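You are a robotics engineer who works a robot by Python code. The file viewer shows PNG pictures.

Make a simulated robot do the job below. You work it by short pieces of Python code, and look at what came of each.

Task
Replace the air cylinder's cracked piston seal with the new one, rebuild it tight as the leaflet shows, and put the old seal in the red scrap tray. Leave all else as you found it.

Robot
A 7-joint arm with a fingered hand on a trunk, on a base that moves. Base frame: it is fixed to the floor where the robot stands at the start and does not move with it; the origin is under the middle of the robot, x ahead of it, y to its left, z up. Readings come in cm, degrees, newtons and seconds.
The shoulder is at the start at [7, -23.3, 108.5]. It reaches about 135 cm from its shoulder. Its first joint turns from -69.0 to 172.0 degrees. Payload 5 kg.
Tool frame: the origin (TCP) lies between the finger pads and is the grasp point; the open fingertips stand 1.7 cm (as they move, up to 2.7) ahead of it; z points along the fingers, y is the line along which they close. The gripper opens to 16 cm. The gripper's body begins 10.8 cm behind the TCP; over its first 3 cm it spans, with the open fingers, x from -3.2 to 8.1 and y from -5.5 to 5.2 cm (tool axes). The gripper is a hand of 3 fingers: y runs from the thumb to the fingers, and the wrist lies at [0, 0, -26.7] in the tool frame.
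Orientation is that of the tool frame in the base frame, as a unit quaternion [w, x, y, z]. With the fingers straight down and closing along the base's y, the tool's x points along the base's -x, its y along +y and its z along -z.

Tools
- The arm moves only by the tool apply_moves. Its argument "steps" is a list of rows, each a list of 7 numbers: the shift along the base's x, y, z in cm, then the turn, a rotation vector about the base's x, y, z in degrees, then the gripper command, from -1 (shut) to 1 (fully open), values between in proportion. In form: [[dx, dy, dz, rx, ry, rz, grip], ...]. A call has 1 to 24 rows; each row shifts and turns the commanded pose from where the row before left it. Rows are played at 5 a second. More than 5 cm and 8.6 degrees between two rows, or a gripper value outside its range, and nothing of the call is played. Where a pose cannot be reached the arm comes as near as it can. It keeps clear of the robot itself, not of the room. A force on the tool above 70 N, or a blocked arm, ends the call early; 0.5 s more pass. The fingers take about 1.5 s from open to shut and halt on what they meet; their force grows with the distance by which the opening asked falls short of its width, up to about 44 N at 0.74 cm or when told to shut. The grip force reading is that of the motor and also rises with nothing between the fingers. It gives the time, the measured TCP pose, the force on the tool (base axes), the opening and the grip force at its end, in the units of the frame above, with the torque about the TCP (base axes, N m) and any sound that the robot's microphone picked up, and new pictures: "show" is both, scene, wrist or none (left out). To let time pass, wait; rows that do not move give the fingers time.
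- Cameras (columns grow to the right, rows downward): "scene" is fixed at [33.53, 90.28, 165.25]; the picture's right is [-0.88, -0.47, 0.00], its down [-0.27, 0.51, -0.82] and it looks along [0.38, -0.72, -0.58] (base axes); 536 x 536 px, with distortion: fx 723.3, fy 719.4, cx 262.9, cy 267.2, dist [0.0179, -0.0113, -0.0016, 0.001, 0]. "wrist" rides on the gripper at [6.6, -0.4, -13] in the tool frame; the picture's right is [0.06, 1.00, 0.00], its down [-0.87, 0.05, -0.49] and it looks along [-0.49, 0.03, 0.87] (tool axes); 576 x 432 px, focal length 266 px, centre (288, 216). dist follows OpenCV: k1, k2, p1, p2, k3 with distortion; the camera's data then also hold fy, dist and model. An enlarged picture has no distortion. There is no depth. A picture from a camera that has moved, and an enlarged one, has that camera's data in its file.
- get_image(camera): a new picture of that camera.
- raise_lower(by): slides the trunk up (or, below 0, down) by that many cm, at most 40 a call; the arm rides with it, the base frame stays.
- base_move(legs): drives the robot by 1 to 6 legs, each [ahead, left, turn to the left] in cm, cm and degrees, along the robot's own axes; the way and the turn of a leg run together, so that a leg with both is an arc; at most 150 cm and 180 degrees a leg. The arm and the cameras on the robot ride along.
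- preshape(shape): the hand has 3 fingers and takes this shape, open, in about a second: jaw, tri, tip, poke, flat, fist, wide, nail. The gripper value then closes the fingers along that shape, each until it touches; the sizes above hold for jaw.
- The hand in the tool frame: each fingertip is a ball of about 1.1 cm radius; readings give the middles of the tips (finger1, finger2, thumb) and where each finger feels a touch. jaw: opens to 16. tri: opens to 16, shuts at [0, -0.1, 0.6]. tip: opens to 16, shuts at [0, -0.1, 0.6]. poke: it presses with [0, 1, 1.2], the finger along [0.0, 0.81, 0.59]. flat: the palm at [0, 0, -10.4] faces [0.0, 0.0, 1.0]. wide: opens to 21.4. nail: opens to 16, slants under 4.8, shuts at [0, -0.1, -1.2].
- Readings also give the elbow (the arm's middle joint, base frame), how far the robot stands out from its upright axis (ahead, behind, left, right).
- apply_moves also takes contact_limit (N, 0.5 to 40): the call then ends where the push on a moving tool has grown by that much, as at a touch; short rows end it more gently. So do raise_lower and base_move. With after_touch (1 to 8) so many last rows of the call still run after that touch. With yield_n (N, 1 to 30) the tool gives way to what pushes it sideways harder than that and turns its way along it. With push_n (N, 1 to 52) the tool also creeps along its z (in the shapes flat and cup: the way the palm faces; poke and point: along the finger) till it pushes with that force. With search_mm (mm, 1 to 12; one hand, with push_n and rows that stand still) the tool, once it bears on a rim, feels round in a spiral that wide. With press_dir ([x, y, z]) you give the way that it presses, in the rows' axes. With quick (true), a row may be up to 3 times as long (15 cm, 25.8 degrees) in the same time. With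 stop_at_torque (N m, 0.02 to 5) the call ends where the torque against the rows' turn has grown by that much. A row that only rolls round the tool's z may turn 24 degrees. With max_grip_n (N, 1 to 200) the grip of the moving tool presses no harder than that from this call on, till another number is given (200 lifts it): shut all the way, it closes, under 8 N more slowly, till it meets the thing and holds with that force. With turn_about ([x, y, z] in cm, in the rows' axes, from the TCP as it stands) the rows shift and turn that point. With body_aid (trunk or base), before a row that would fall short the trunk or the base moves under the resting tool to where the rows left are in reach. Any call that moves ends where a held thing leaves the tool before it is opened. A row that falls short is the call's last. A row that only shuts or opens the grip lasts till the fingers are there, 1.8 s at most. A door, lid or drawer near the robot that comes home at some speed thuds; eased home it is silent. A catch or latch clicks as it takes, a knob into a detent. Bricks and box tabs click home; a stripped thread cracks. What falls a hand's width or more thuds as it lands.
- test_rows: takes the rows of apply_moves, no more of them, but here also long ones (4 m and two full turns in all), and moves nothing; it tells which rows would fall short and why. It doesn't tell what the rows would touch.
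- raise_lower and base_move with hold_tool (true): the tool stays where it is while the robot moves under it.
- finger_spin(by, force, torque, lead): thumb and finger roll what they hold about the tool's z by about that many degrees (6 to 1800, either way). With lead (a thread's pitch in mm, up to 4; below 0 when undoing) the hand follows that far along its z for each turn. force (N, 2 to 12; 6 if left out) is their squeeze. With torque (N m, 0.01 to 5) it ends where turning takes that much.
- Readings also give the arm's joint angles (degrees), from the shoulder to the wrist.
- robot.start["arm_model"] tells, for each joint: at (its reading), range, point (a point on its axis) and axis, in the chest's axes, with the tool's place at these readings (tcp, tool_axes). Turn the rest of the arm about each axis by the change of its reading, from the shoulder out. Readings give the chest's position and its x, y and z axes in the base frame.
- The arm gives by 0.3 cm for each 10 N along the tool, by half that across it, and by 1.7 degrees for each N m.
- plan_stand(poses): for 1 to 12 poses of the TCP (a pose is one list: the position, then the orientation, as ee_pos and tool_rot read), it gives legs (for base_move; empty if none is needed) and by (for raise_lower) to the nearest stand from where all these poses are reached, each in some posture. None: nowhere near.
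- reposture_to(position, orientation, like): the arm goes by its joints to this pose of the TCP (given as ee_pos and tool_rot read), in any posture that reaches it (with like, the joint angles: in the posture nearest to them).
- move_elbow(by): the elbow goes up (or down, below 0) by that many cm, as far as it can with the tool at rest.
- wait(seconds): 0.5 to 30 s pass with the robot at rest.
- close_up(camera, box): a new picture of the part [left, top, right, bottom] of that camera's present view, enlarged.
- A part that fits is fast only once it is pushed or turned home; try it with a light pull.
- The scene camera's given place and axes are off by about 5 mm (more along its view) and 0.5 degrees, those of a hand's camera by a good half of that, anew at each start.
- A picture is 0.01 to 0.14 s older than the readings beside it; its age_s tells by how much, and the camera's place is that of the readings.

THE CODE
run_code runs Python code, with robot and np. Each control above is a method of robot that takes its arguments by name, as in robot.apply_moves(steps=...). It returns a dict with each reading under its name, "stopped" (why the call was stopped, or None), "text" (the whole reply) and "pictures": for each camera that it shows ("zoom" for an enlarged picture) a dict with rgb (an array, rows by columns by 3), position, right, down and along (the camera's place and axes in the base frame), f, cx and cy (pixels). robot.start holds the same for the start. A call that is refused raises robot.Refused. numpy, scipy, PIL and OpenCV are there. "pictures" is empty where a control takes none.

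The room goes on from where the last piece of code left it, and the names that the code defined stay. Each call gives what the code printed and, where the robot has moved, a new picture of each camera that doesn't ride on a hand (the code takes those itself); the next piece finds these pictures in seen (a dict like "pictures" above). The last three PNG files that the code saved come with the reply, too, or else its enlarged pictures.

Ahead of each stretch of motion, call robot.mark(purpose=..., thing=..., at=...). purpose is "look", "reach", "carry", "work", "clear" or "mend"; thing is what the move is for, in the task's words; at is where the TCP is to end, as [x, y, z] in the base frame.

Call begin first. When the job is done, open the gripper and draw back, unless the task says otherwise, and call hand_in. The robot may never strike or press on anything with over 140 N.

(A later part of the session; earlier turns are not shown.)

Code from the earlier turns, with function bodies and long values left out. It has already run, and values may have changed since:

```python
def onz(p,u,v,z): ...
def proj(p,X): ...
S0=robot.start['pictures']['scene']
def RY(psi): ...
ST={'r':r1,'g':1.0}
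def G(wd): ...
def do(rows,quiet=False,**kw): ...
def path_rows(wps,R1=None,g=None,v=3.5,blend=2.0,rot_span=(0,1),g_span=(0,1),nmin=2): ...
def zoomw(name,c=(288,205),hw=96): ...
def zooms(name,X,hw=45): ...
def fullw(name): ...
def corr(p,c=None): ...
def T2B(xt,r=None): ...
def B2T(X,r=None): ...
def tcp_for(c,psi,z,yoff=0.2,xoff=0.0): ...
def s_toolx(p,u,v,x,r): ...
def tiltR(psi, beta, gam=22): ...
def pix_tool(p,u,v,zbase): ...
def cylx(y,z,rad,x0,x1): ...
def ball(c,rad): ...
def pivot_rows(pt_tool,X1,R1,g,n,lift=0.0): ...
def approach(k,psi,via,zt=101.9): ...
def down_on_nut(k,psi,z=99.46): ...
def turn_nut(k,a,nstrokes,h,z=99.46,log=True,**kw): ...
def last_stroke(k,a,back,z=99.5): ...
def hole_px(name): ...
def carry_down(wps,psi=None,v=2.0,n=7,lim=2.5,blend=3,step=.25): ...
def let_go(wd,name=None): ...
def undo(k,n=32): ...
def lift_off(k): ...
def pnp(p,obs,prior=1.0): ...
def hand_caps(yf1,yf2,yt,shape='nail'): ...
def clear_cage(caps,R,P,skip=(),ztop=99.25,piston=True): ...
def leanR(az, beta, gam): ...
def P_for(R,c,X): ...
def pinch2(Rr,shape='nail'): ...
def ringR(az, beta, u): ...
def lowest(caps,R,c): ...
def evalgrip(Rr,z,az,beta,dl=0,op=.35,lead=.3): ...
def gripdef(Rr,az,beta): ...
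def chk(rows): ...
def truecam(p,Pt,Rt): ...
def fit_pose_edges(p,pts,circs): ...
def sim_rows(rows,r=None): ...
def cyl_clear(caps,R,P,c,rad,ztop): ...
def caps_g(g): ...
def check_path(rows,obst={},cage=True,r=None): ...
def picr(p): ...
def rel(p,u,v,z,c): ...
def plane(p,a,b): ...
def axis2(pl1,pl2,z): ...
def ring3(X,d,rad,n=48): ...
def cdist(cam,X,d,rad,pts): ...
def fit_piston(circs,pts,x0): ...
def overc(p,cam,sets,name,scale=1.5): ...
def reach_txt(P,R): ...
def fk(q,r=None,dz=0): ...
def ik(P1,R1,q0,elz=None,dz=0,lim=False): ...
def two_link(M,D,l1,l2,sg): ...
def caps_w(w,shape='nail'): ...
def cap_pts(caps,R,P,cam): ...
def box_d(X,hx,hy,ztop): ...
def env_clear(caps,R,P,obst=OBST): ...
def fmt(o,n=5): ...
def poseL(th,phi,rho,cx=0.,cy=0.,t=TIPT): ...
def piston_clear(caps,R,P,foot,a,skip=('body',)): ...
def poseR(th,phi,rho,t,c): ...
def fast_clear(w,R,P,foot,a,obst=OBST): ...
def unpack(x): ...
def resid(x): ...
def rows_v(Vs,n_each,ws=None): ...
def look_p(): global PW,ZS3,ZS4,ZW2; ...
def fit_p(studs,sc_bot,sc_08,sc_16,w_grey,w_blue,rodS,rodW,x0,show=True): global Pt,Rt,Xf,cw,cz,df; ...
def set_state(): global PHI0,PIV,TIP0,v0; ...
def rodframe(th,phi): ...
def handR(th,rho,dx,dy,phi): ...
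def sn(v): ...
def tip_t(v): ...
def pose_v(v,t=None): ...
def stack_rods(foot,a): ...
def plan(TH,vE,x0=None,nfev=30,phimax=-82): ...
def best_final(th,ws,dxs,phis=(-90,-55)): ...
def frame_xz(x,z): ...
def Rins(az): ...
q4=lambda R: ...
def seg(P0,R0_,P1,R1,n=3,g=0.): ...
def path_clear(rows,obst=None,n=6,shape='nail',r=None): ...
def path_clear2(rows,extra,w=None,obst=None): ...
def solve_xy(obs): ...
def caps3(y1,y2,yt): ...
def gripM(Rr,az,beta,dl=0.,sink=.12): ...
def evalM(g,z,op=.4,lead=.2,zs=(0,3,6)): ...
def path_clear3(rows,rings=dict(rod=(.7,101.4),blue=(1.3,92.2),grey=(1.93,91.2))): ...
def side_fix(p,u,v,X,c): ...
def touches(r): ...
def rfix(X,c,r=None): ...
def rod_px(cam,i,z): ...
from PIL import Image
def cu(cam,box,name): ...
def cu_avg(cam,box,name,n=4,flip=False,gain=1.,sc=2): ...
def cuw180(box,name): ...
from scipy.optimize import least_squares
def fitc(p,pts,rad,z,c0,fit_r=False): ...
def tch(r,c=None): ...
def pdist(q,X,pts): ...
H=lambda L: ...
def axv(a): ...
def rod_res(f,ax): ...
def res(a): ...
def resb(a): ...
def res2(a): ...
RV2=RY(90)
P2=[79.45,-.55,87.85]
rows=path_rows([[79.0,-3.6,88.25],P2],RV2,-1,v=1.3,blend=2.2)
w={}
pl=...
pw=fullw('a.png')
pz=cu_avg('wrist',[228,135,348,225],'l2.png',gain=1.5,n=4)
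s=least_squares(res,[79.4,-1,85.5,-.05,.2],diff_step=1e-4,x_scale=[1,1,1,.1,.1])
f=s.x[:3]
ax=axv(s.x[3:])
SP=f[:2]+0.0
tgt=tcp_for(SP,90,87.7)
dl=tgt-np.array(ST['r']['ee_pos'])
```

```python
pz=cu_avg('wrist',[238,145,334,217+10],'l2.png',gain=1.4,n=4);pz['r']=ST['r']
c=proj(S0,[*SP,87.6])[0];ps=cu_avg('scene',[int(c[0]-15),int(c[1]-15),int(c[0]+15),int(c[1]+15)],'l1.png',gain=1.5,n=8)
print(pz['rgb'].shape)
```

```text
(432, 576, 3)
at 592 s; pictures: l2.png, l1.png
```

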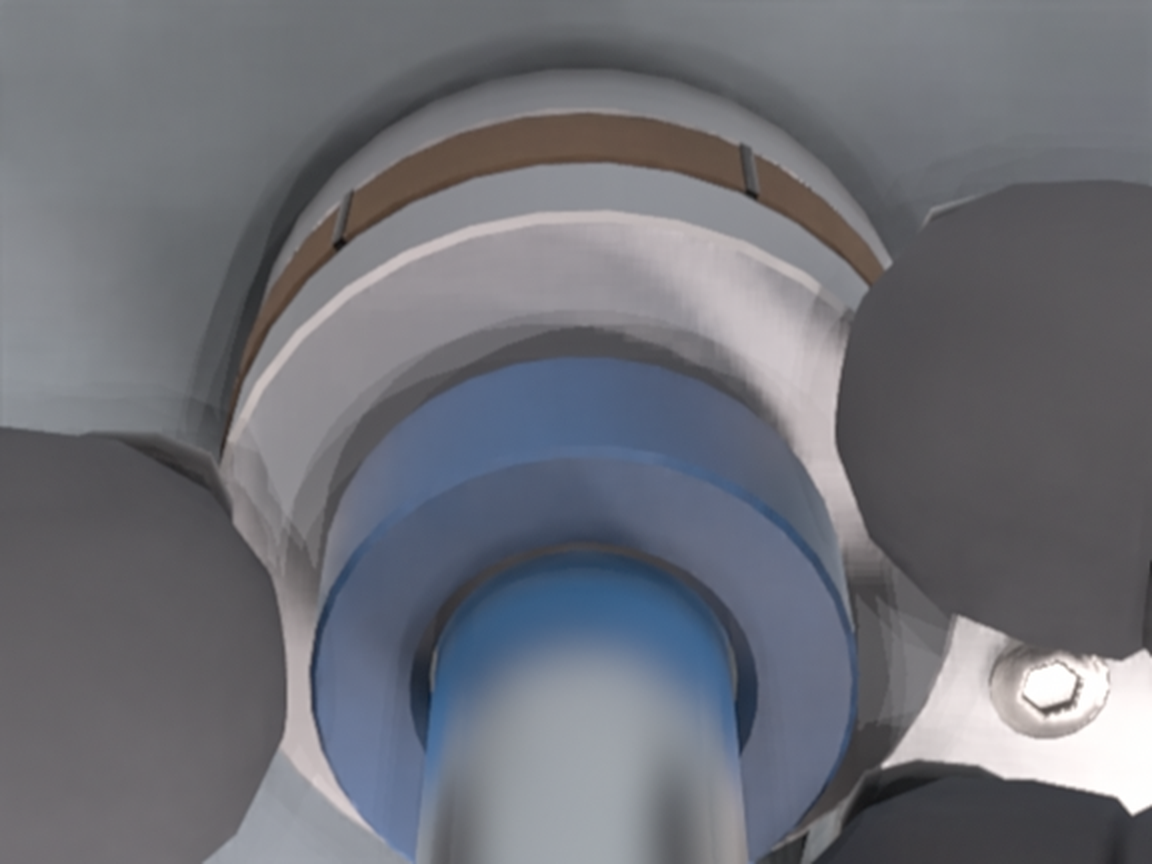

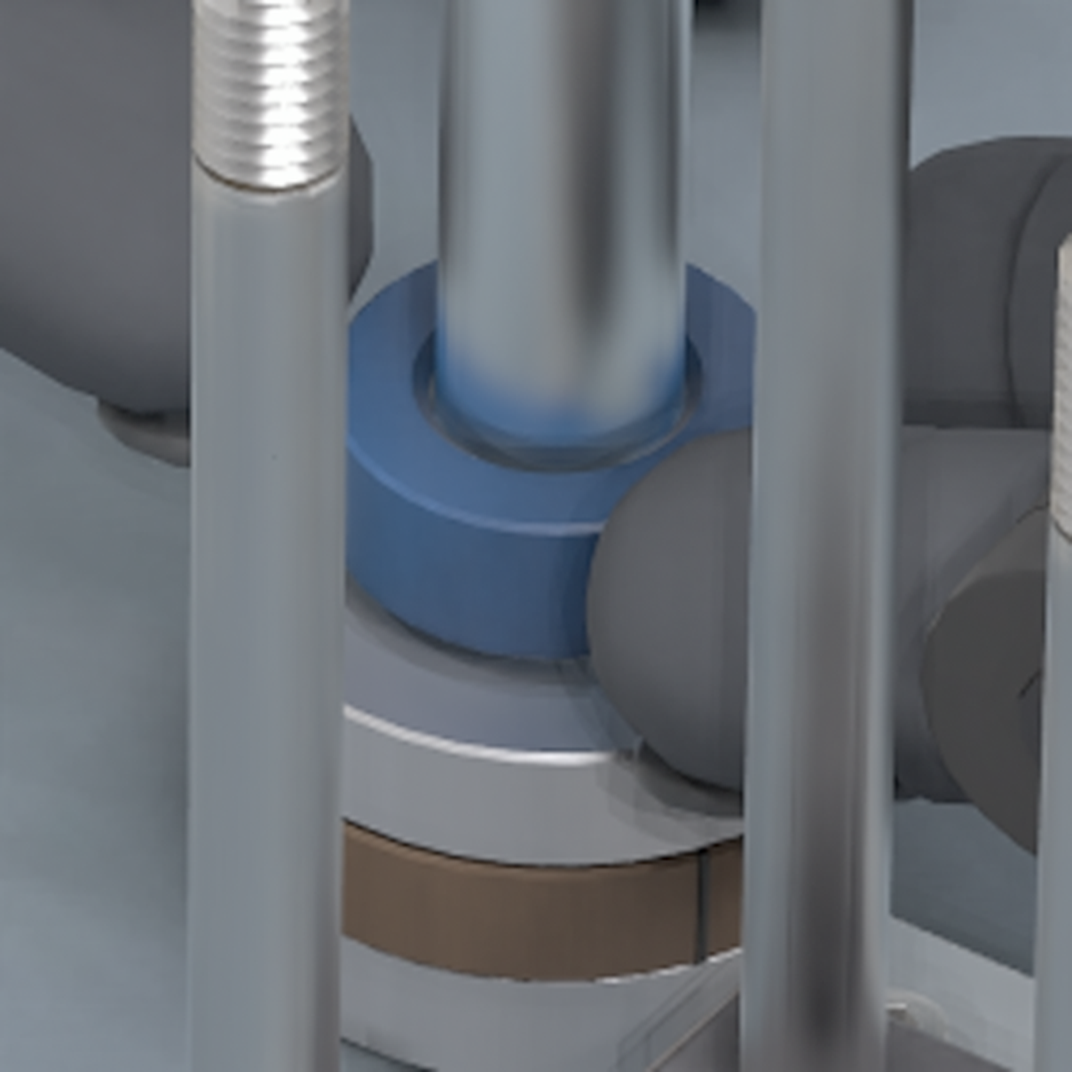

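```python
pz['r']=picr(pz);qz=corr(pz)
bl_t=H([(311,680),(858,690),(580,446),(400,510),(760,500),(350,800),(820,805)])
cb,e=fitc(pz,bl_t,1.3,88.65,SP,True);print(cb.round(2),'in tool',B2T([*cb[:2],88.6],pz['r']).round(2))
gr_t=H([(590,210),(450,232),(320,308),(240,410),(740,240),(820,285),(945,660),(890,755),(300,770)])
cg,e=fitc(pz,gr_t,1.925,87.43,SP,True);print(cg.round(2),'in tool',B2T([*cg[:2],87.4],pz['r']).round(2),e.round(2))
for p_ in H([(960,615),(1100,657),(1050,690),(808,830),(803,862)]): print(onz(qz,*p_,85.55).round(2))
print(np.round(pz['r']['ee_pos'],2),ST['r']['ee_pos'])
```

```text
[79.54 -1.04  1.28] in tool [-0.06  0.04 -1.05]
[79.53 -1.08  1.91] in tool [-0.01  0.06  0.15] [-0.    0.    0.01  0.01 -0.01 -0.01  0.01  0.01 -0.02]
[77.27  0.   85.55]
[76.41  0.24 85.55]
[76.68  0.48 85.55]
[78.03  1.51 85.55]
[78.04  1.74 85.55]
[79.58 -1.09 87.55] [79.72, -1.27, 87.51]
at 592 s; pictures: none, as the robot has not moved
```

```python
robot.mark(purpose='reach',thing='blue ring',at=[79.7,-1.1,87.25])
r=do([[.08,.05,0,0,0,0,G(1.9)],[0,0,0,0,0,0,-1],[0,0,0,0,0,0,-1]],max_grip_n=3);tch(r,cg[:2])
r=do([[0,0,-.14,0,0,0,-1]]*5,contact_limit=7);tch(r,cg[:2])
r=do([[0,0,0,0,0,0,-1]]*3,push_n=5,max_grip_n=200);tch(r,cg[:2])
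pv=zoomw('a.png',c=(288,200),hw=60);zooms('b.png',[*SP,88],hw=22)
```

```text
time=593.8 ee_pos=[79.74, -1.12, 87.66] force=[-0.6, 0.2, 1.9] torque=[0.03, 0.04, 0.0] gripper_width=1.57 finger_force=3.2 fingertips=[[1.48, 1.77, -1.07], [-1.55, 1.75, -1.21], [-0.05, -1.98, -1.42]] yaw=89.8 tilt= [-0.0, -0.2] q= [139.0, 60.0, -136.0, 113.0, -80.0, 19.0, -37.0] STOP= None {'mean force': [-0.82, 0.26, 0.57], 'touch': [[0.89, 1.12, -0.61], [-0.97, 1.07, -0.77], [0.02, -0.97, -0.95]], "joints allow a turn about the tool's z of": [210.0, -130.0]}
f1 r=1.30 z=88.27 tool [0.89, 1.12, -0.61] from centre [-0.59 -0.65  0.46]
f2 r=1.27 z=88.43 tool [-0.97, 1.07, -0.77] from centre [ 0.58 -0.68  0.44]
th r=1.18 z=88.61 tool [0.02, -0.97, -0.95] from centre [0.07 1.01 0.47]
time=595.1 ee_pos=[79.7, -1.16, 87.21] force=[-0.2, 0.8, 5.7] torque=[0.02, 0.04, 0.01] gripper_width=1.63 finger_force=3.0 fingertips=[[1.48, 1.78, -1.17], [-1.55, 1.75, -1.21], [-0.05, -1.98, -1.42]] yaw=89.8 tilt= [0.0, 0.0] q= [138.0, 60.0, -136.0, 113.0, -80.0, 19.0, -37.0] STOP= None {'touch': [[1.0, 1.01, -1.2], [-1.04, 1.18, -0.8], [0.08, -1.06, -1.37]], "joints allow a turn about the tool's z of": [210.0, -130.0]}
f1 r=1.37 z=88.41 tool [1.0, 1.01, -1.2] from centre [-0.48 -0.77 -0.03]
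f2 r=1.39 z=88.01 tool [-1.04, 1.18, -0.8] from centre [ 0.51 -0.57  0.41]
th r=1.24 z=88.58 tool [0.08, -1.06, -1.37] from centre [0.13 0.92 0.05]
time=595.9 ee_pos=[79.74, -1.12, 87.11] force=[1.6, 0.6, 3.0] torque=[-0.02, 0.08, 0.02] gripper_width=1.47 finger_force=44.1 fingertips=[[1.64, 1.56, -1.38], [-1.49, 1.64, -1.33], [-0.01, -1.8, -1.47]] yaw=89.8 tilt= [0.0, 0.0] q= [138.0, 60.0, -136.0, 113.0, -80.0, 19.0, -37.0] STOP= None {'mean force': [0.93, 0.27, 4.34], 'touch': [[0.93, 1.1, -1.25], [-1.07, 1.11, -1.32], [0.03, -0.92, -1.51]], "joints allow a turn about the tool's z of": [210.0, -130.0]}
f1 r=1.31 z=88.36 tool [0.93, 1.1, -1.25] from centre [-0.71 -0.46  0.13]
f2 r=1.37 z=88.43 tool [-1.07, 1.11, -1.32] from centre [ 0.42 -0.53  0.01]
th r=1.13 z=88.62 tool [0.03, -0.92, -1.51] from centre [ 0.04  0.88 -0.04]
at 596 s; pictures: scene, a.png, b.png
```

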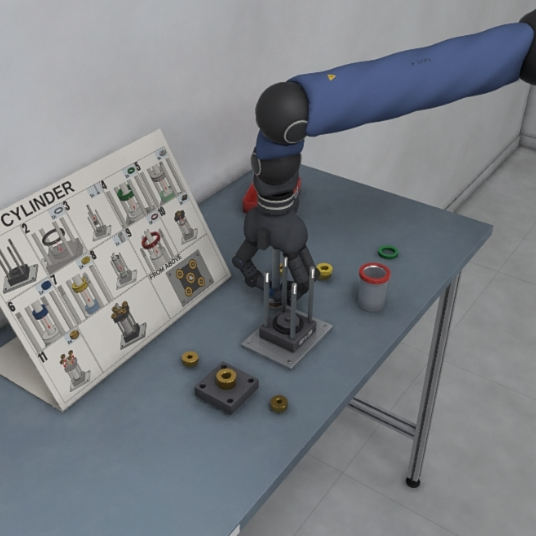

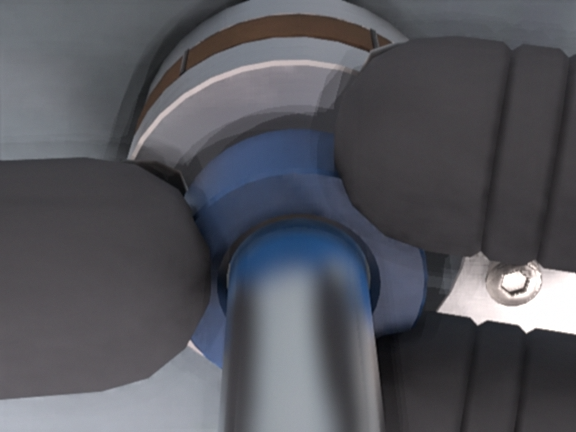

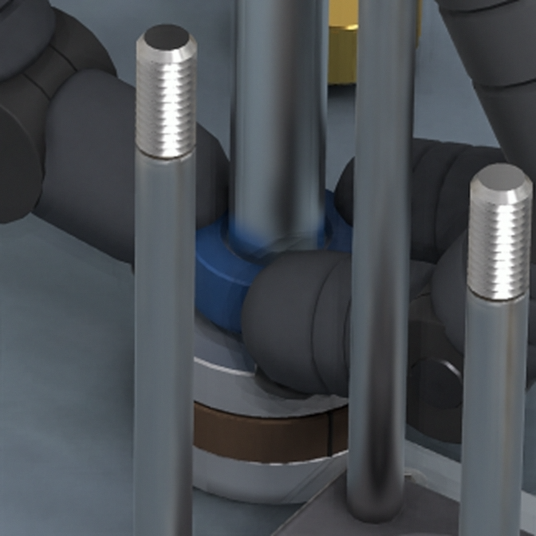

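```python
robot.mark(purpose='work',thing='blue ring',at=[79.74,-1.12,87.42])
r=do([[0,0,.2,0,0,0,-1],[0,0,.17,0,0,0,-1],[0,0,0,0,0,0,-1],[0,0,0,0,0,0,-1]]);tch(r,cg[:2])
pv=zoomw('a.png',c=(288,200),hw=60);zooms('b.png',[*SP,88],hw=22)
```

```text
time=597.4 ee_pos=[79.7, -1.03, 87.37] force=[0.2, 0.1, -0.7] torque=[-0.03, 0.0, -0.01] gripper_width=1.3 finger_force=43.9 fingertips=[[1.52, 1.68, -1.2], [-1.44, 1.7, -1.35], [0.01, -1.69, -1.52]] yaw=89.8 tilt= [0.2, -0.2] q= [139.0, 60.0, -136.0, 113.0, -80.0, 19.0, -37.0] STOP= None {'mean force': [0.59, 0.12, -0.03], 'touch': [[1.0, 1.08, -1.33], [-1.08, 1.04, -1.35], [0.01, -0.84, -1.44]], "joints allow a turn about the tool's z of": [210.0, -130.0]}
f1 r=1.31 z=88.70 tool [1.0, 1.08, -1.33] from centre [-0.52 -0.6  -0.13]
f2 r=1.43 z=88.71 tool [-1.08, 1.04, -1.35] from centre [ 0.36 -0.66  0.  ]
th r=1.01 z=88.81 tool [0.01, -0.84, -1.44] from centre [0.   0.85 0.08]
at 597 s; pictures: scene, a.png, b.png
```

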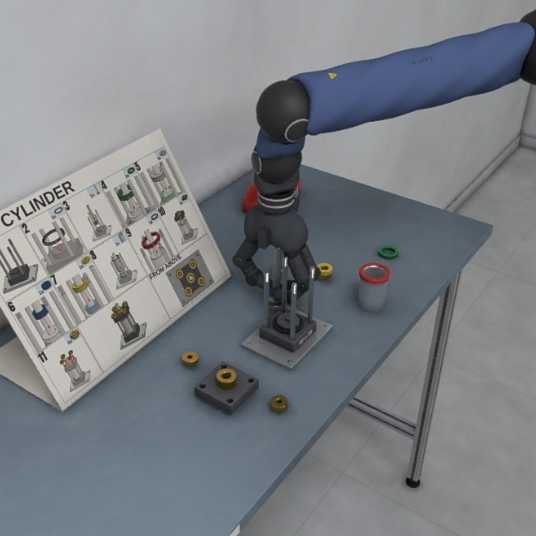

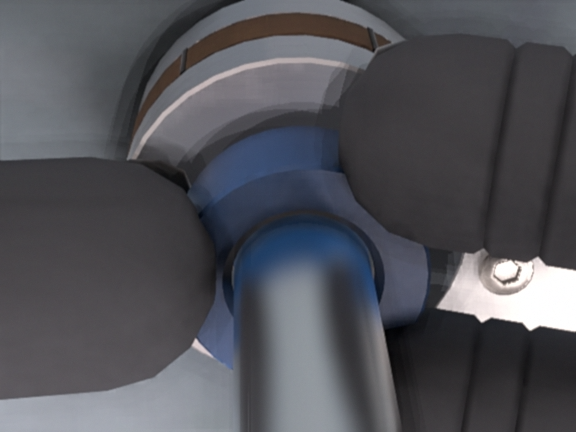

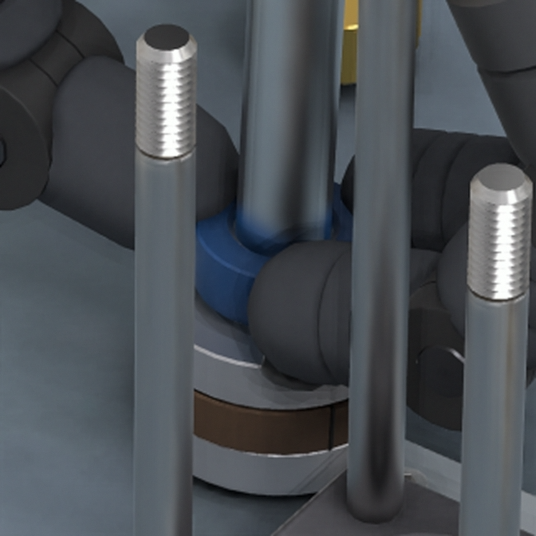

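```python
robot.mark(purpose='work',thing='blue ring',at=[79.0,-.95,87.55])
r=do([[0,0,.18,0,0,0,-1]]+[[-.25,.03,0,0,0,0,-1]]*3,contact_limit=22);tch(r,T2B([0,.3,0])[:2])
pv=zoomw('a.png',c=(288,200),hw=60);zooms('b.png',[*SP,88],hw=22)
```

```text
time=598.6 ee_pos=[79.41, -0.97, 87.59] force=[10.2, -1.8, 2.2] torque=[0.05, -0.1, -0.02] gripper_width=1.43 finger_force=44.1 fingertips=[[1.52, 1.68, -1.2], [-1.48, 1.58, -1.28], [0.01, -1.69, -1.52]] yaw=89.8 tilt= [0.4, -0.1] q= [139.0, 61.0, -136.0, 114.0, -80.0, 19.0, -37.0] STOP= None {'touch': [[0.96, 1.13, -1.28], [-1.08, 1.16, -1.27], [-0.02, -1.07, -1.32]], "joints allow a turn about the tool's z of": [210.0, -130.0]}
f1 r=1.27 z=88.86 tool [0.96, 1.13, -1.28] from centre [-0.56 -0.55 -0.08]
f2 r=1.39 z=88.85 tool [-1.08, 1.16, -1.27] from centre [ 0.4  -0.42  0.01]
th r=1.36 z=88.92 tool [-0.02, -1.07, -1.32] from centre [-0.03  0.62  0.2 ]
at 599 s; pictures: scene, a.png, b.png
```

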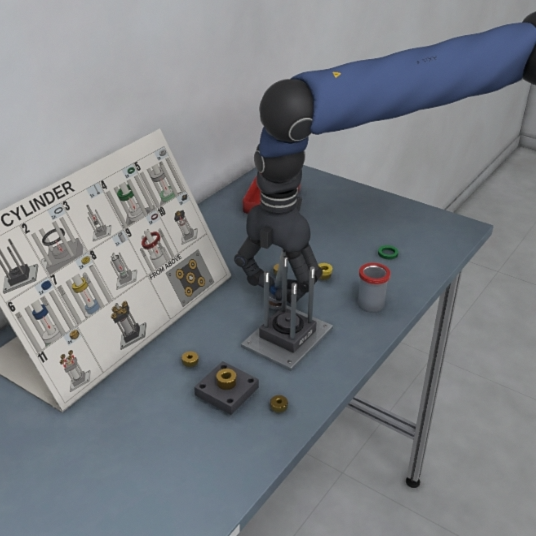

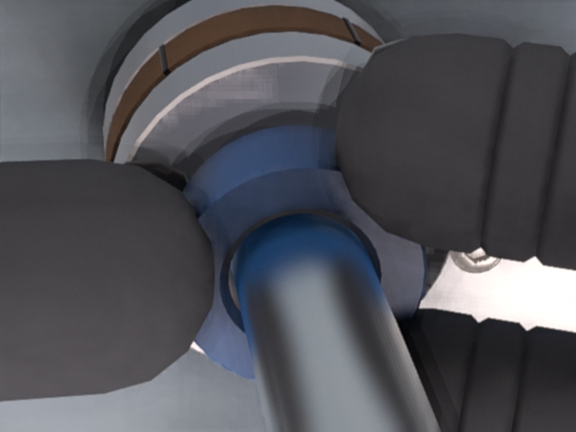

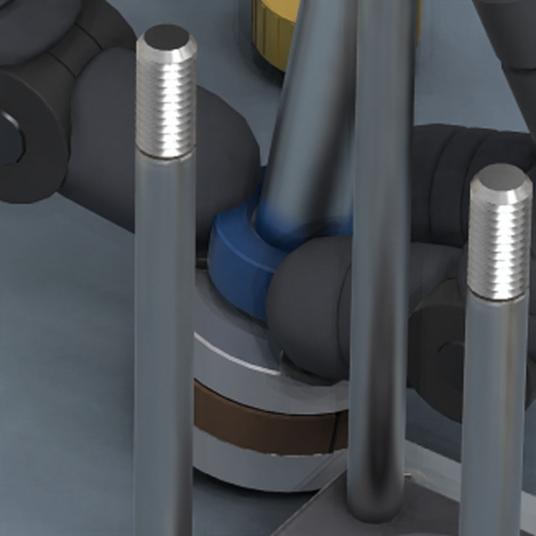

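```python
robot.mark(purpose='work',thing='blue ring',at=[79.85,-1.1,88.3])
r=do([[.35,-.04,.12,0,0,0,-1],[.33,-.05,.2,0,0,0,-1],[.1,0,.35,0,0,0,-1],[0,0,0,0,0,0,-1],[0,0,0,0,0,0,-1]]);tch(r,T2B([0,.3,0])[:2])
pv=zoomw('a.png',c=(288,200),hw=60);zooms('b.png',[*SP,88],hw=22)
```

```text
time=600.1 ee_pos=[79.77, -1.15, 88.17] force=[-0.2, 0.3, -1.4] torque=[-0.01, -0.04, 0.0] gripper_width=1.29 finger_force=44.0 fingertips=[[1.52, 1.68, -1.2], [-1.5, 1.71, -1.31], [0.01, -1.69, -1.52]] yaw=89.8 tilt= [-0.0, -0.2] q= [139.0, 60.0, -136.0, 113.0, -81.0, 19.0, -38.0] STOP= None {'mean force': [-0.18, -0.22, -1.91], 'touch': [[1.06, 1.08, -1.31], [-1.11, 1.11, -1.3], [0.01, -0.91, -1.43]], "joints allow a turn about the tool's z of": [210.0, -130.0]}
f1 r=1.31 z=89.48 tool [1.06, 1.08, -1.31] from centre [-0.46 -0.6  -0.11]
f2 r=1.38 z=89.47 tool [-1.11, 1.11, -1.3] from centre [ 0.39 -0.6   0.01]
th r=1.21 z=89.60 tool [0.01, -0.91, -1.43] from centre [0.   0.78 0.09]
at 600 s; pictures: scene, a.png, b.png
```

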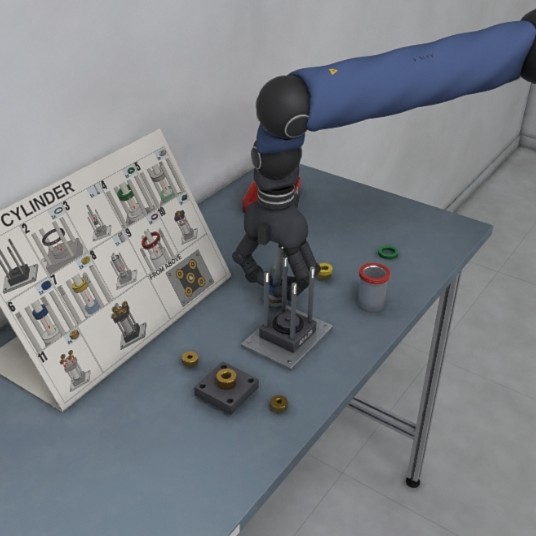

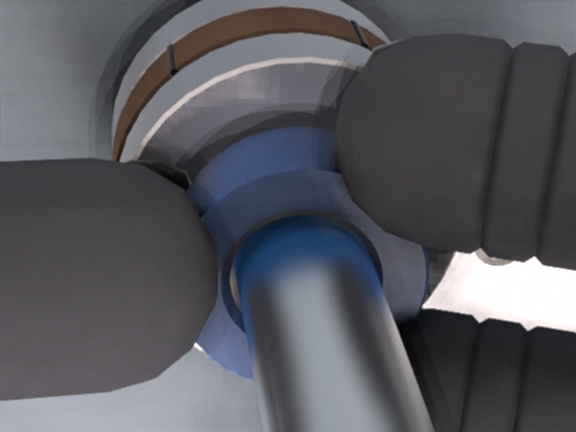

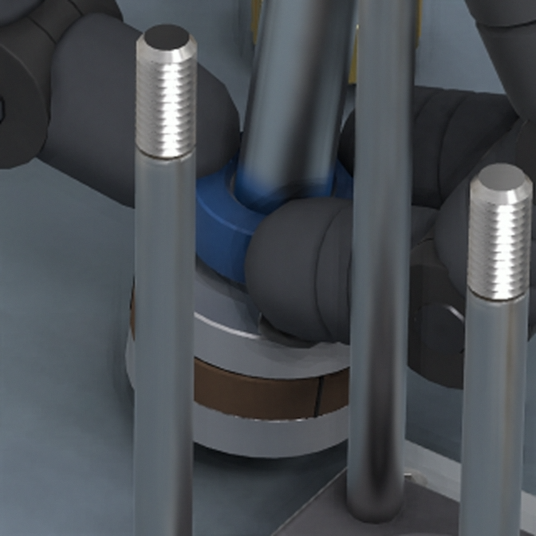

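```python
pw=fullw('a.png');pz=cu_avg('wrist',[228,145,348,235],'l2.png',gain=1.5,n=4);pz['r']=ST['r']
Image.open('a.png').resize((1152,864),Image.LANCZOS).save('a.png')
c=proj(S0,[79.5,-1.1,88.4])[0];ps=cu_avg('scene',[int(c[0]-15),int(c[1]-15),int(c[0]+15),int(c[1]+15)],'l1.png',gain=1.5,n=8)
```

```text
at 600 s; pictures: l2.png, a.png, l1.png
```

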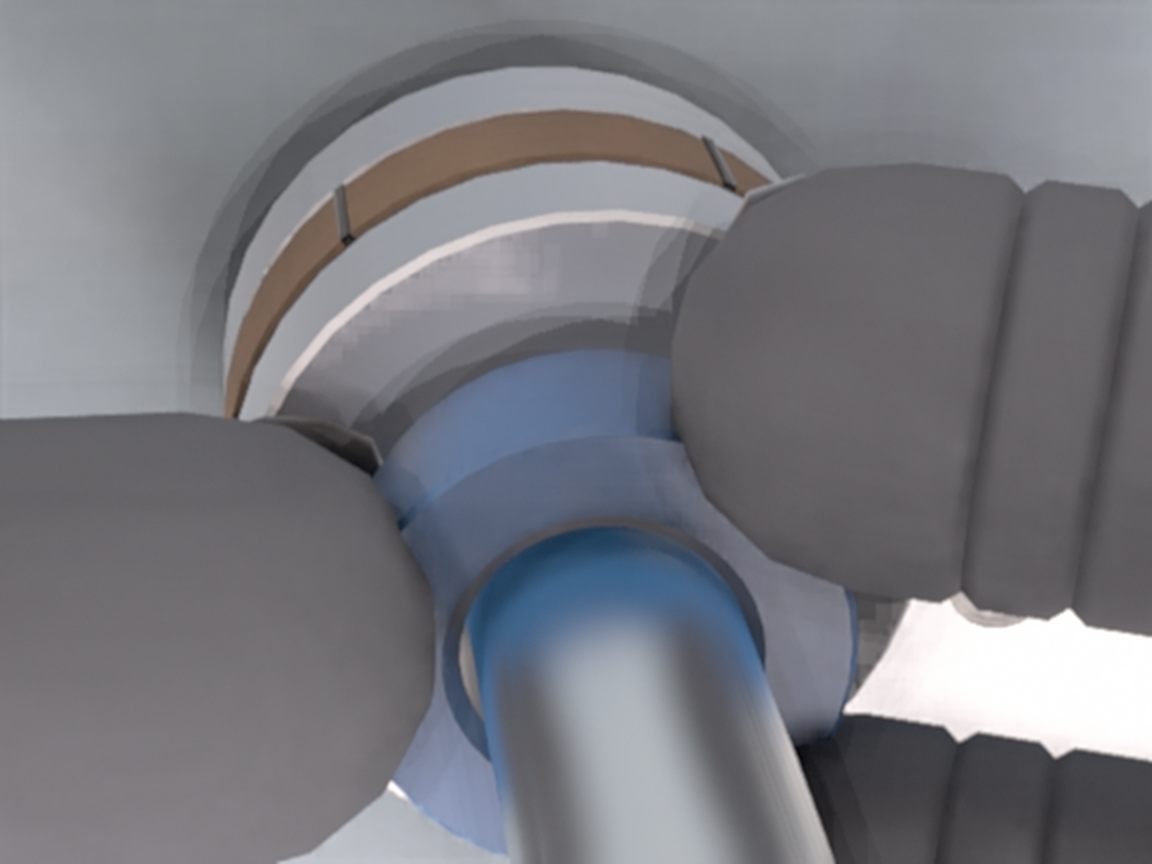

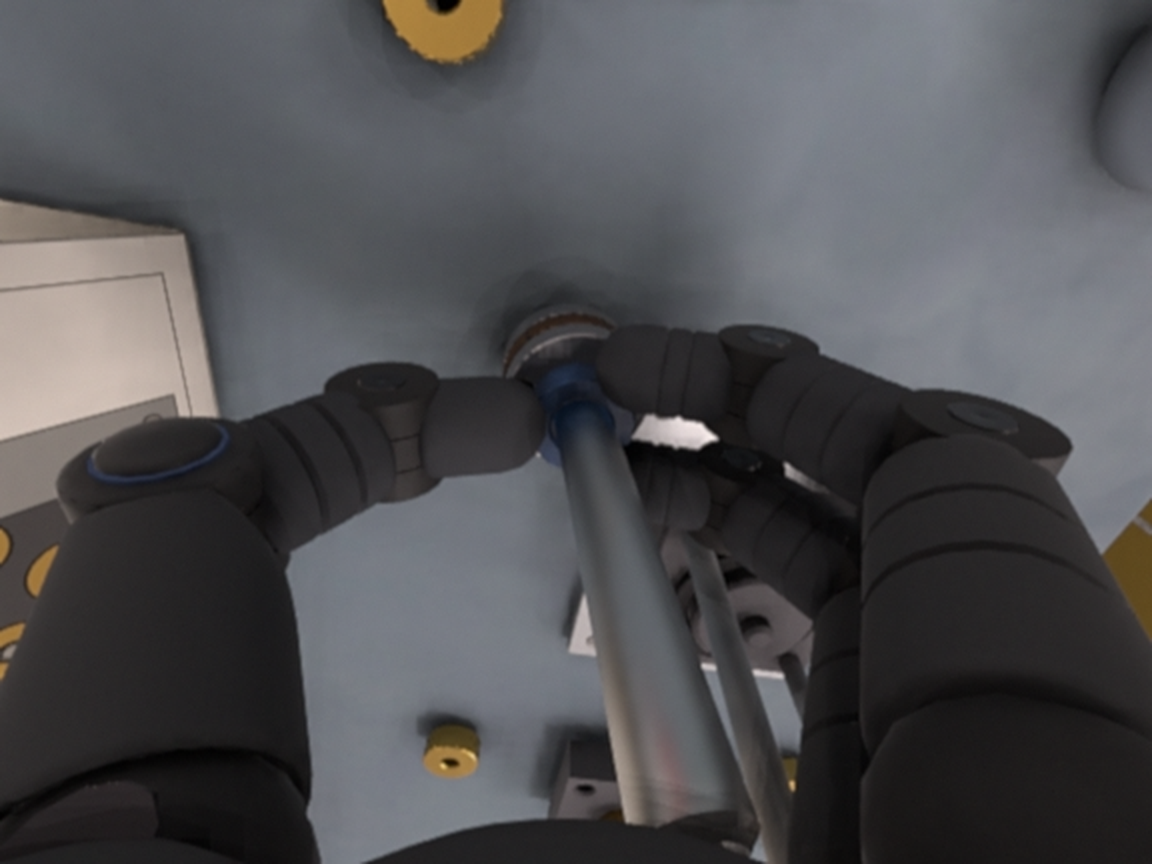

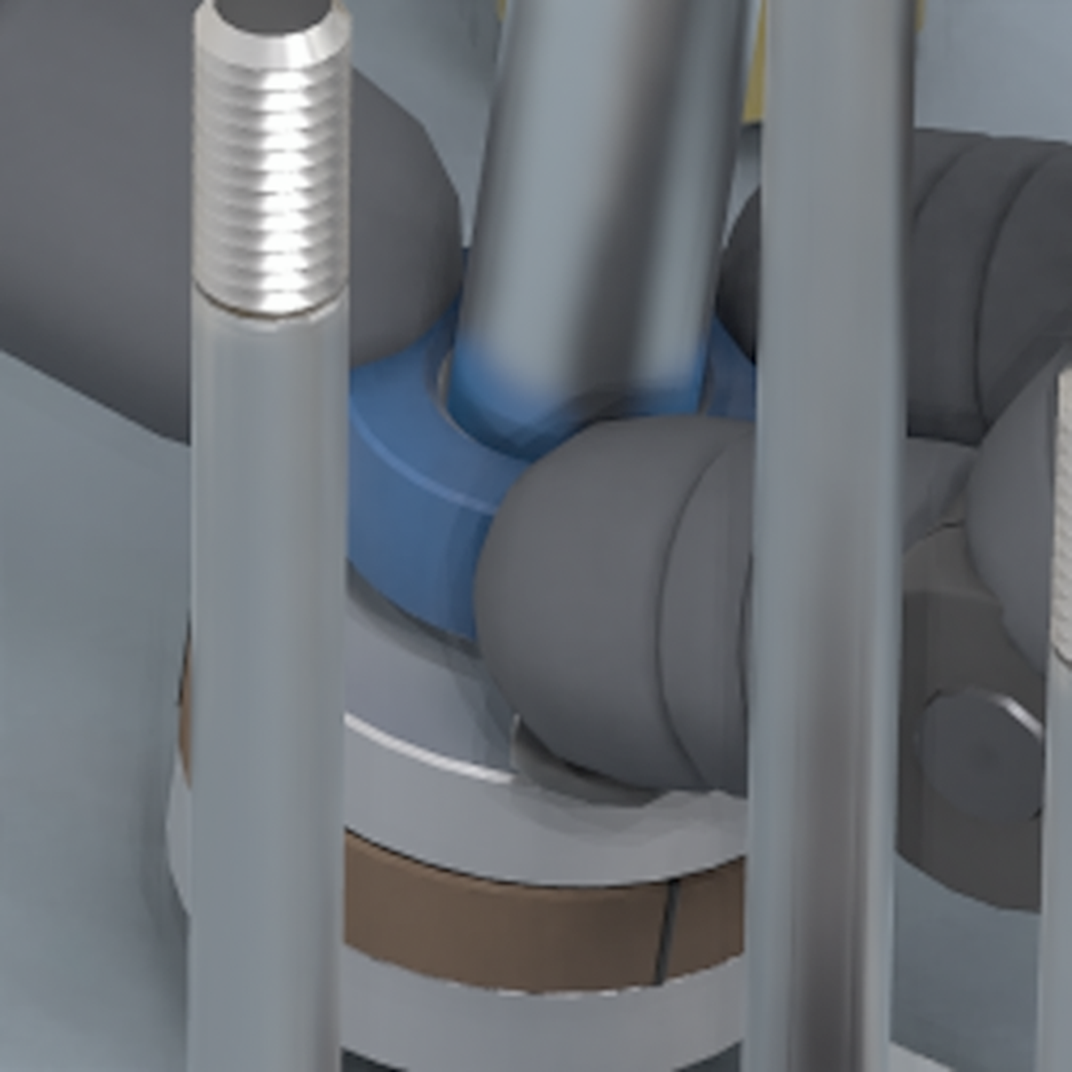

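```python
qw=corr(pw);qz=corr(pz)
fl_b=H([(545,65),(470,73),(400,96),(320,148),(260,215),(228,300),(620,74),(700,108),(760,160)])
fl_t=H([(560,109),(480,118),(410,143),(335,192),(270,268),(235,350),(630,114),(700,137)])
gr_t=H([(600,209),(520,218),(440,246),(370,288),(320,333),(280,385),(680,217)])
bl_b=H([(605,349),(540,355),(480,375),(420,415),(385,457),(665,354)])
bl_t=H([(620,428),(550,434),(480,460),(420,505),(670,432),(858,630),(852,690),(835,735),(400,785),(450,830),(500,854)])
bore=H([(444,660),(460,600),(520,543),(610,518),(690,540),(745,595),(764,650),(455,720),(485,757)])
rodL=H([(566,475),(594,640),(622,800)]);rodR=H([(628,465),(685,620),(742,770)])
s=least_squares(res,[79.9,-1.1,85.9,-.15,.02],diff_step=1e-4,x_scale=[1,1,1,.1,.1]);f=s.x[:3];ax=axv(s.x[3:]);print('foot',f.round(2),ax.round(3),np.degrees(np.arccos(ax[2])).round(1),s.fun.round(1))
t=least_squares(lambda h:pdist(qz,ring3(f+h[0]*ax,ax,1.925,1440),gr_t),[2.45],diff_step=1e-2);print('grey top',t.x.round(2))
sb=least_squares(resb,[*(f+3.2*ax),-.03,.03,.85],diff_step=1e-4,x_scale=[1,1,1,.1,.1,1]);c=sb.x[:3];b=axv(sb.x[3:5])
print('blue centre along axis',np.dot(c-f,ax).round(2),'off axis',((c-f)-np.dot(c-f,ax)*ax).round(2),'axis',b.round(3),'rel tilt',np.degrees(np.arccos(b@ax)).round(1),'bore',sb.x[5].round(2),sb.fun.round(1))
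print('blue in tool',B2T(c).round(2),'tip in tool',B2T(f+12.57*ax).round(2))
```

```text
foot [79.81 -1.17 85.85] [-0.121  0.04   0.992] 7.3 [ 0.3  0.2  0.4  0.5  1.9  0.5  0.5  0.3  1.2  0.6  0.6  0.8  1.2  1.5
  1.7  0.1  0.1 -2.8  0.7  1.9  0.  -0.1  1.1]
grey top [2.37]
blue centre along axis 3.24 off axis [ 0.02 -0.04  0.  ] axis [-0.04   0.031  0.999] rel tilt 4.6 bore 0.82 [0.2 0.3 0.5 1.8 1.  0.2 0.3 0.7 1.1 0.4 0.7 0.2 0.2 0.5 0.8 0.4 1.2 0.5
 0.2 0.2 0.9 0.5 1.8 0.1 1.1 0.8]
blue in tool [-0.06  0.34 -0.9 ] tip in tool [ -0.44   1.48 -10.15]
at 600 s; pictures: none, as the robot has not moved
```

```python
robot.mark(purpose='work',thing='blue ring',at=[80.35,-1.25,87.35])
r=do([[.08,0,-.25,0,0,0,-1]]*2+[[.13,-.035,-.1,0,0,0,-1]]*4,contact_limit=8);tch(r,T2B([0,.3,0])[:2])
pv=zoomw('a.png',c=(288,200),hw=60);zooms('b.png',[80,-1.1,88],hw=22)
```

```text
time=601.7 ee_pos=[80.42, -1.31, 87.44] force=[0.0, 0.3, 0.3] torque=[0.03, 0.0, -0.02] gripper_width=1.3 finger_force=43.8 fingertips=[[1.52, 1.41, -1.27], [-1.48, 1.6, -1.3], [0.01, -1.69, -1.52]] yaw=89.8 tilt= [0.0, 0.0] q= [138.0, 60.0, -136.0, 112.0, -80.0, 19.0, -38.0] STOP= None {'touch': [[0.93, 1.05, -1.22], [-1.12, 1.08, -1.27], [0.01, -0.93, -1.37]], "joints allow a turn about the tool's z of": [210.0, -130.0]}
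f1 r=1.19 z=88.66 tool [0.93, 1.05, -1.22] from centre [-0.59 -0.36  0.05]
f2 r=1.36 z=88.71 tool [-1.12, 1.08, -1.27] from centre [ 0.36 -0.52  0.03]
th r=1.23 z=88.81 tool [0.01, -0.93, -1.37] from centre [0.   0.76 0.15]
at 602 s; pictures: scene, a.png, b.png
```

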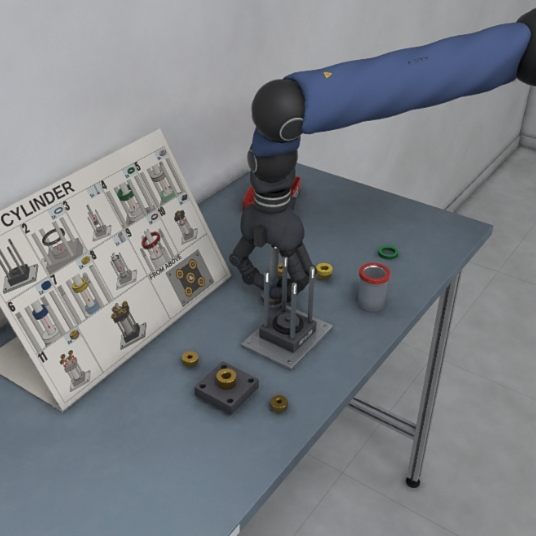

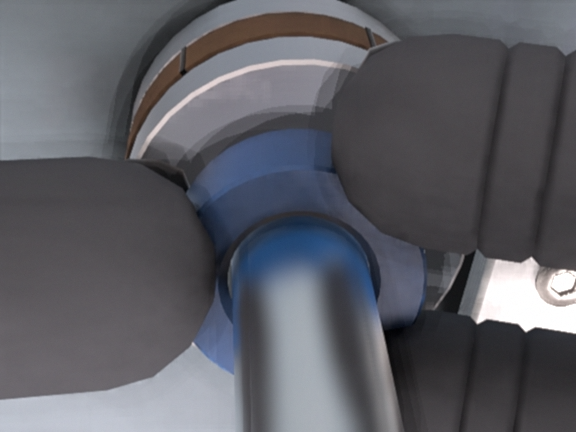

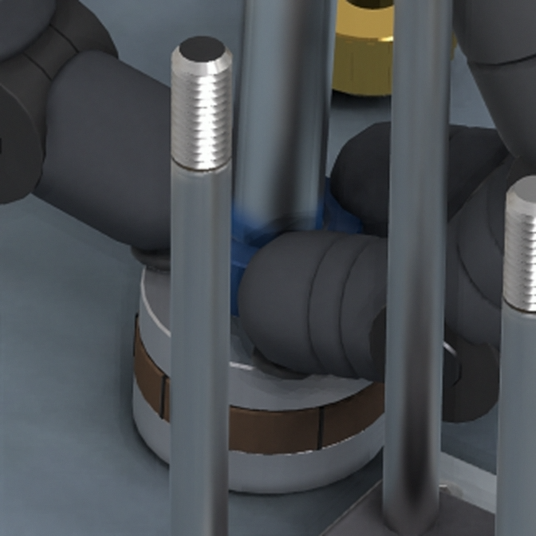

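```python
robot.mark(purpose='carry',thing='blue ring',at=[80.45,-1.33,88.2])
r=do([[.04,-.02,0,0,0,0,-1]]+[[0,0,.2,0,0,0,-1]]*4+[[0,0,0,0,0,0,-1]]*2,max_grip_n=6);tch(r,T2B([0,.3,0])[:2])
pv=zoomw('a.png',c=(288,200),hw=60);zooms('b.png',[80,-1.1,88],hw=22)
```

```text
time=603.3 ee_pos=[80.37, -1.18, 88.27] force=[-1.2, 0.0, -1.7] torque=[-0.01, 0.04, -0.02] gripper_width=1.3 finger_force=5.9 fingertips=[[1.51, 1.61, -1.23], [-1.49, 1.63, -1.29], [0.0, -2.03, -1.19]] yaw=89.8 tilt= [-0.0, -0.2] q= [138.0, 60.0, -135.0, 112.0, -81.0, 19.0, -38.0] STOP= None {'mean force': [-0.34, 0.11, -1.76], 'touch': [[0.94, 0.91, -1.15], [-1.04, 0.98, -0.93], [0.01, -1.05, -0.94]], "joints allow a turn about the tool's z of": [210.0, -130.0]}
f1 r=1.12 z=89.42 tool [0.94, 0.91, -1.15] from centre [-0.57 -0.7   0.08]
f2 r=1.24 z=89.20 tool [-1.04, 0.98, -0.93] from centre [ 0.45 -0.65  0.36]
th r=1.35 z=89.21 tool [0.01, -1.05, -0.94] from centre [0.01 0.98 0.25]
at 603 s; pictures: scene, a.png, b.png
```

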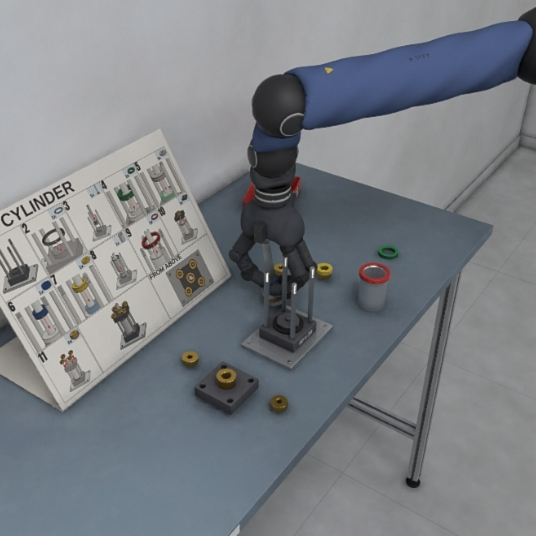

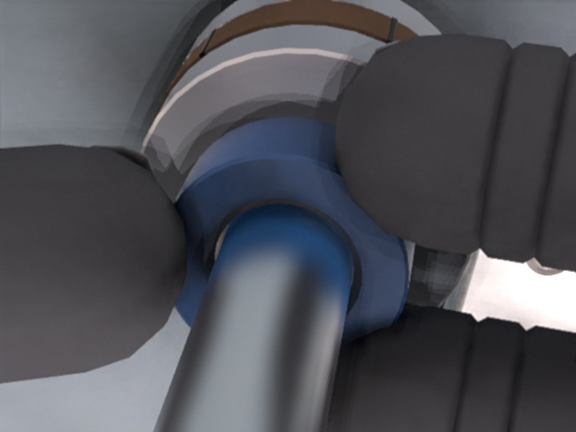

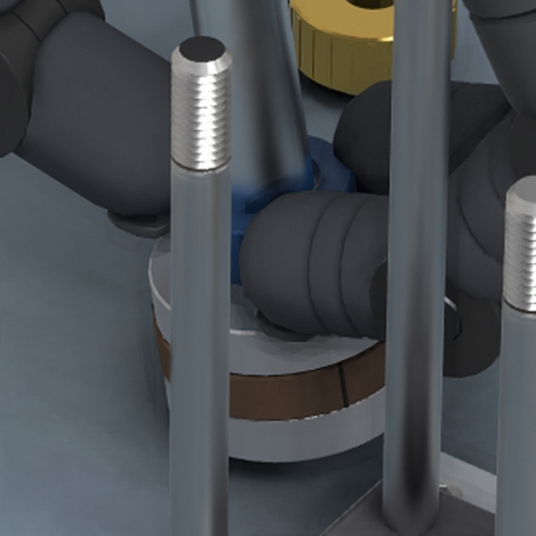

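```python
pw=fullw('a.png');pz=cu_avg('wrist',[228,140,348,230],'l2.png',gain=1.5,n=4);pz['r']=ST['r']
Image.open('a.png').resize((1152,864),Image.LANCZOS).save('a.png')
```

```text
at 603 s; pictures: l2.png, a.png
```

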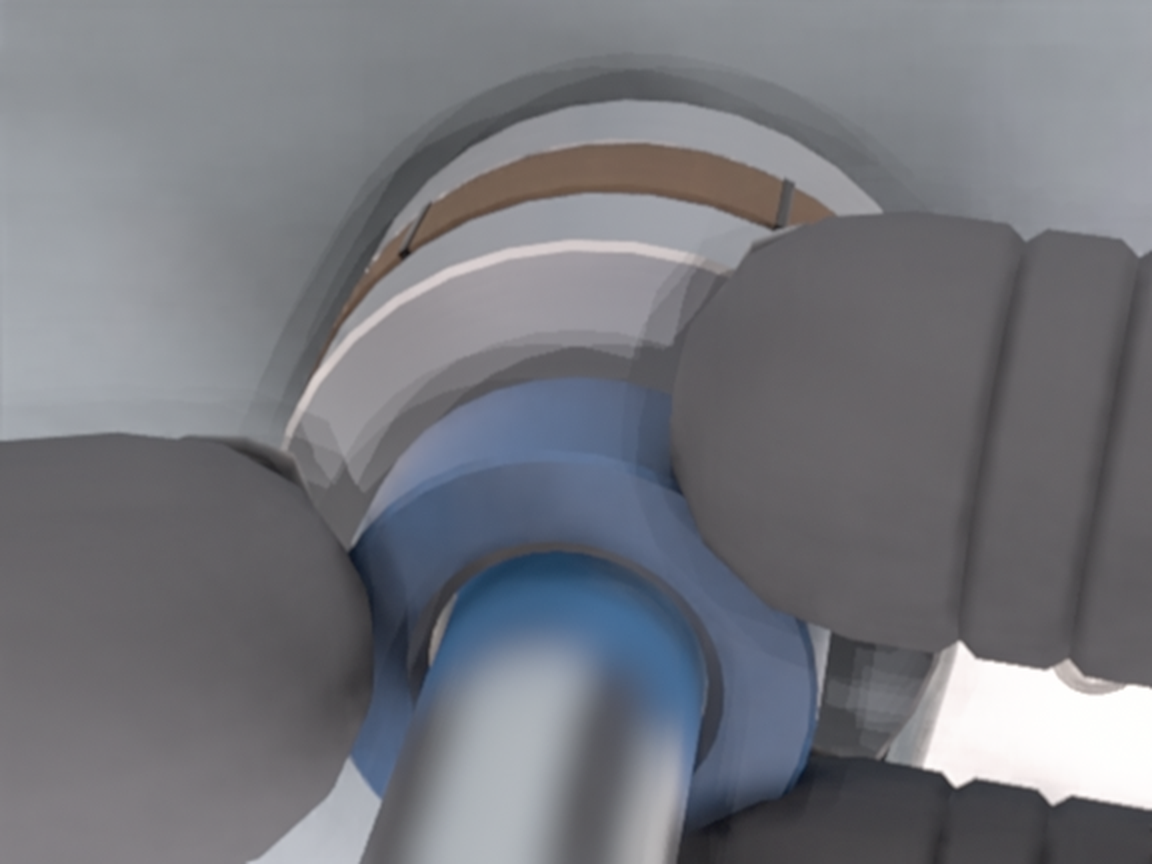

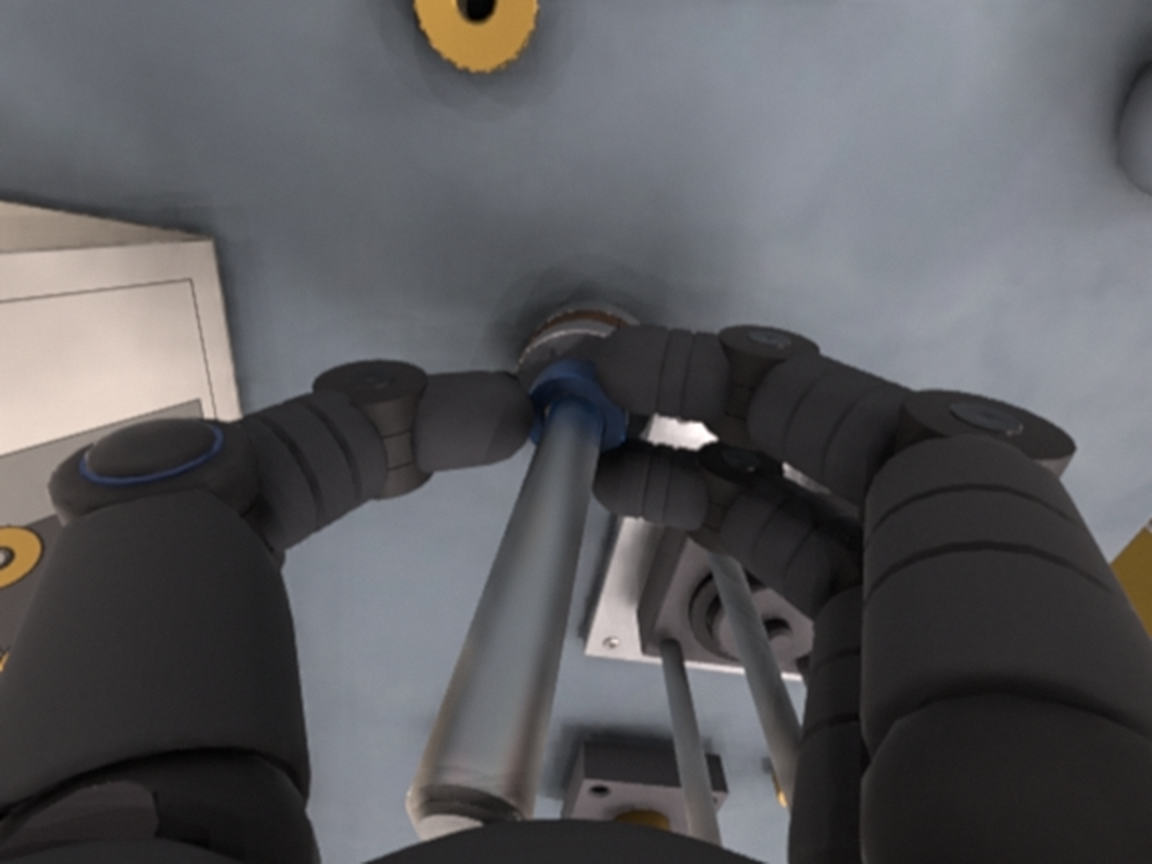

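```python
qw=corr(pw);qz=corr(pz)
fl_b=H([(640,98),(570,106),(500,134),(440,180),(720,109),(790,138),(850,183)])
fl_t=H([(630,142),(560,149),(490,172),(432,203),(700,149),(780,180),(830,212)])
gr_t=H([(595,239),(520,245),(440,272),(370,315),(320,368),(285,440),(680,248),(720,262)])
bl_b=H([(590,378),(520,385),(460,408),(410,447),(660,390)])
bl_t=H([(570,451),(500,457),(440,476),(390,505),(640,462),(812,650),(820,700),(805,765),(360,765),(380,795)])
bore=H([(407,665),(425,612),(480,563),(555,542),(630,557),(690,605),(722,680),(715,735),(413,700)])
rodL=H([(537,450),(480,600),(420,770)]);rodR=H([(600,455),(570,600),(538,770)])
s=least_squares(res,[79.6,-1.1,85.9,.17,.02],diff_step=1e-4,x_scale=[1,1,1,.1,.1]);f=s.x[:3];ax=axv(s.x[3:]);print('foot',f.round(2),ax.round(3),np.degrees(np.arccos(ax[2])).round(1),s.fun.round(1))
t=least_squares(lambda h:pdist(qz,ring3(f+h[0]*ax,ax,1.925,1440),gr_t),[2.45],diff_step=1e-2);print('grey top',t.x.round(2))
sb=least_squares(resb,[*(f+3.2*ax),.17,.03,.85],diff_step=1e-4,x_scale=[1,1,1,.1,.1,1]);c=sb.x[:3];b=axv(sb.x[3:5])
print('blue centre along axis',np.dot(c-f,ax).round(2),'off axis',((c-f)-np.dot(c-f,ax)*ax).round(2),'axis',b.round(3),'piston-blue',(ax-b).round(3),'bore',sb.x[5].round(2),sb.fun.round(1))
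print('blue in tool',B2T(c).round(2),'tip in tool',B2T(f+12.57*ax).round(2))
```

```text
foot [79.78 -1.31 85.47] [0.148 0.056 0.987] 9.1 [ 1.5  1.5  0.4  1.2  0.8  0.6  2.4  0.2  0.3  0.5  0.2  0.3  0.4  0.6
 -1.4  1.2 -0.4  3.1 -0.6 -0.6]
grey top [2.29]
blue centre along axis 3.33 off axis [-0.   -0.08  0.  ] axis [0.166 0.029 0.986] piston-blue [-0.018  0.027  0.002] bore 0.82 [0.5 0.8 0.8 0.5 2.  1.1 0.9 0.9 1.4 0.3 0.3 0.4 0.1 0.6 0.1 2.  0.1 1.9
 0.2 0.8 0.3 0.7 0.5 1.1]
blue in tool [ 0.03  0.1  -0.5 ] tip in tool [-0.55 -1.27 -9.61]
at 603 s; pictures: none, as the robot has not moved
```

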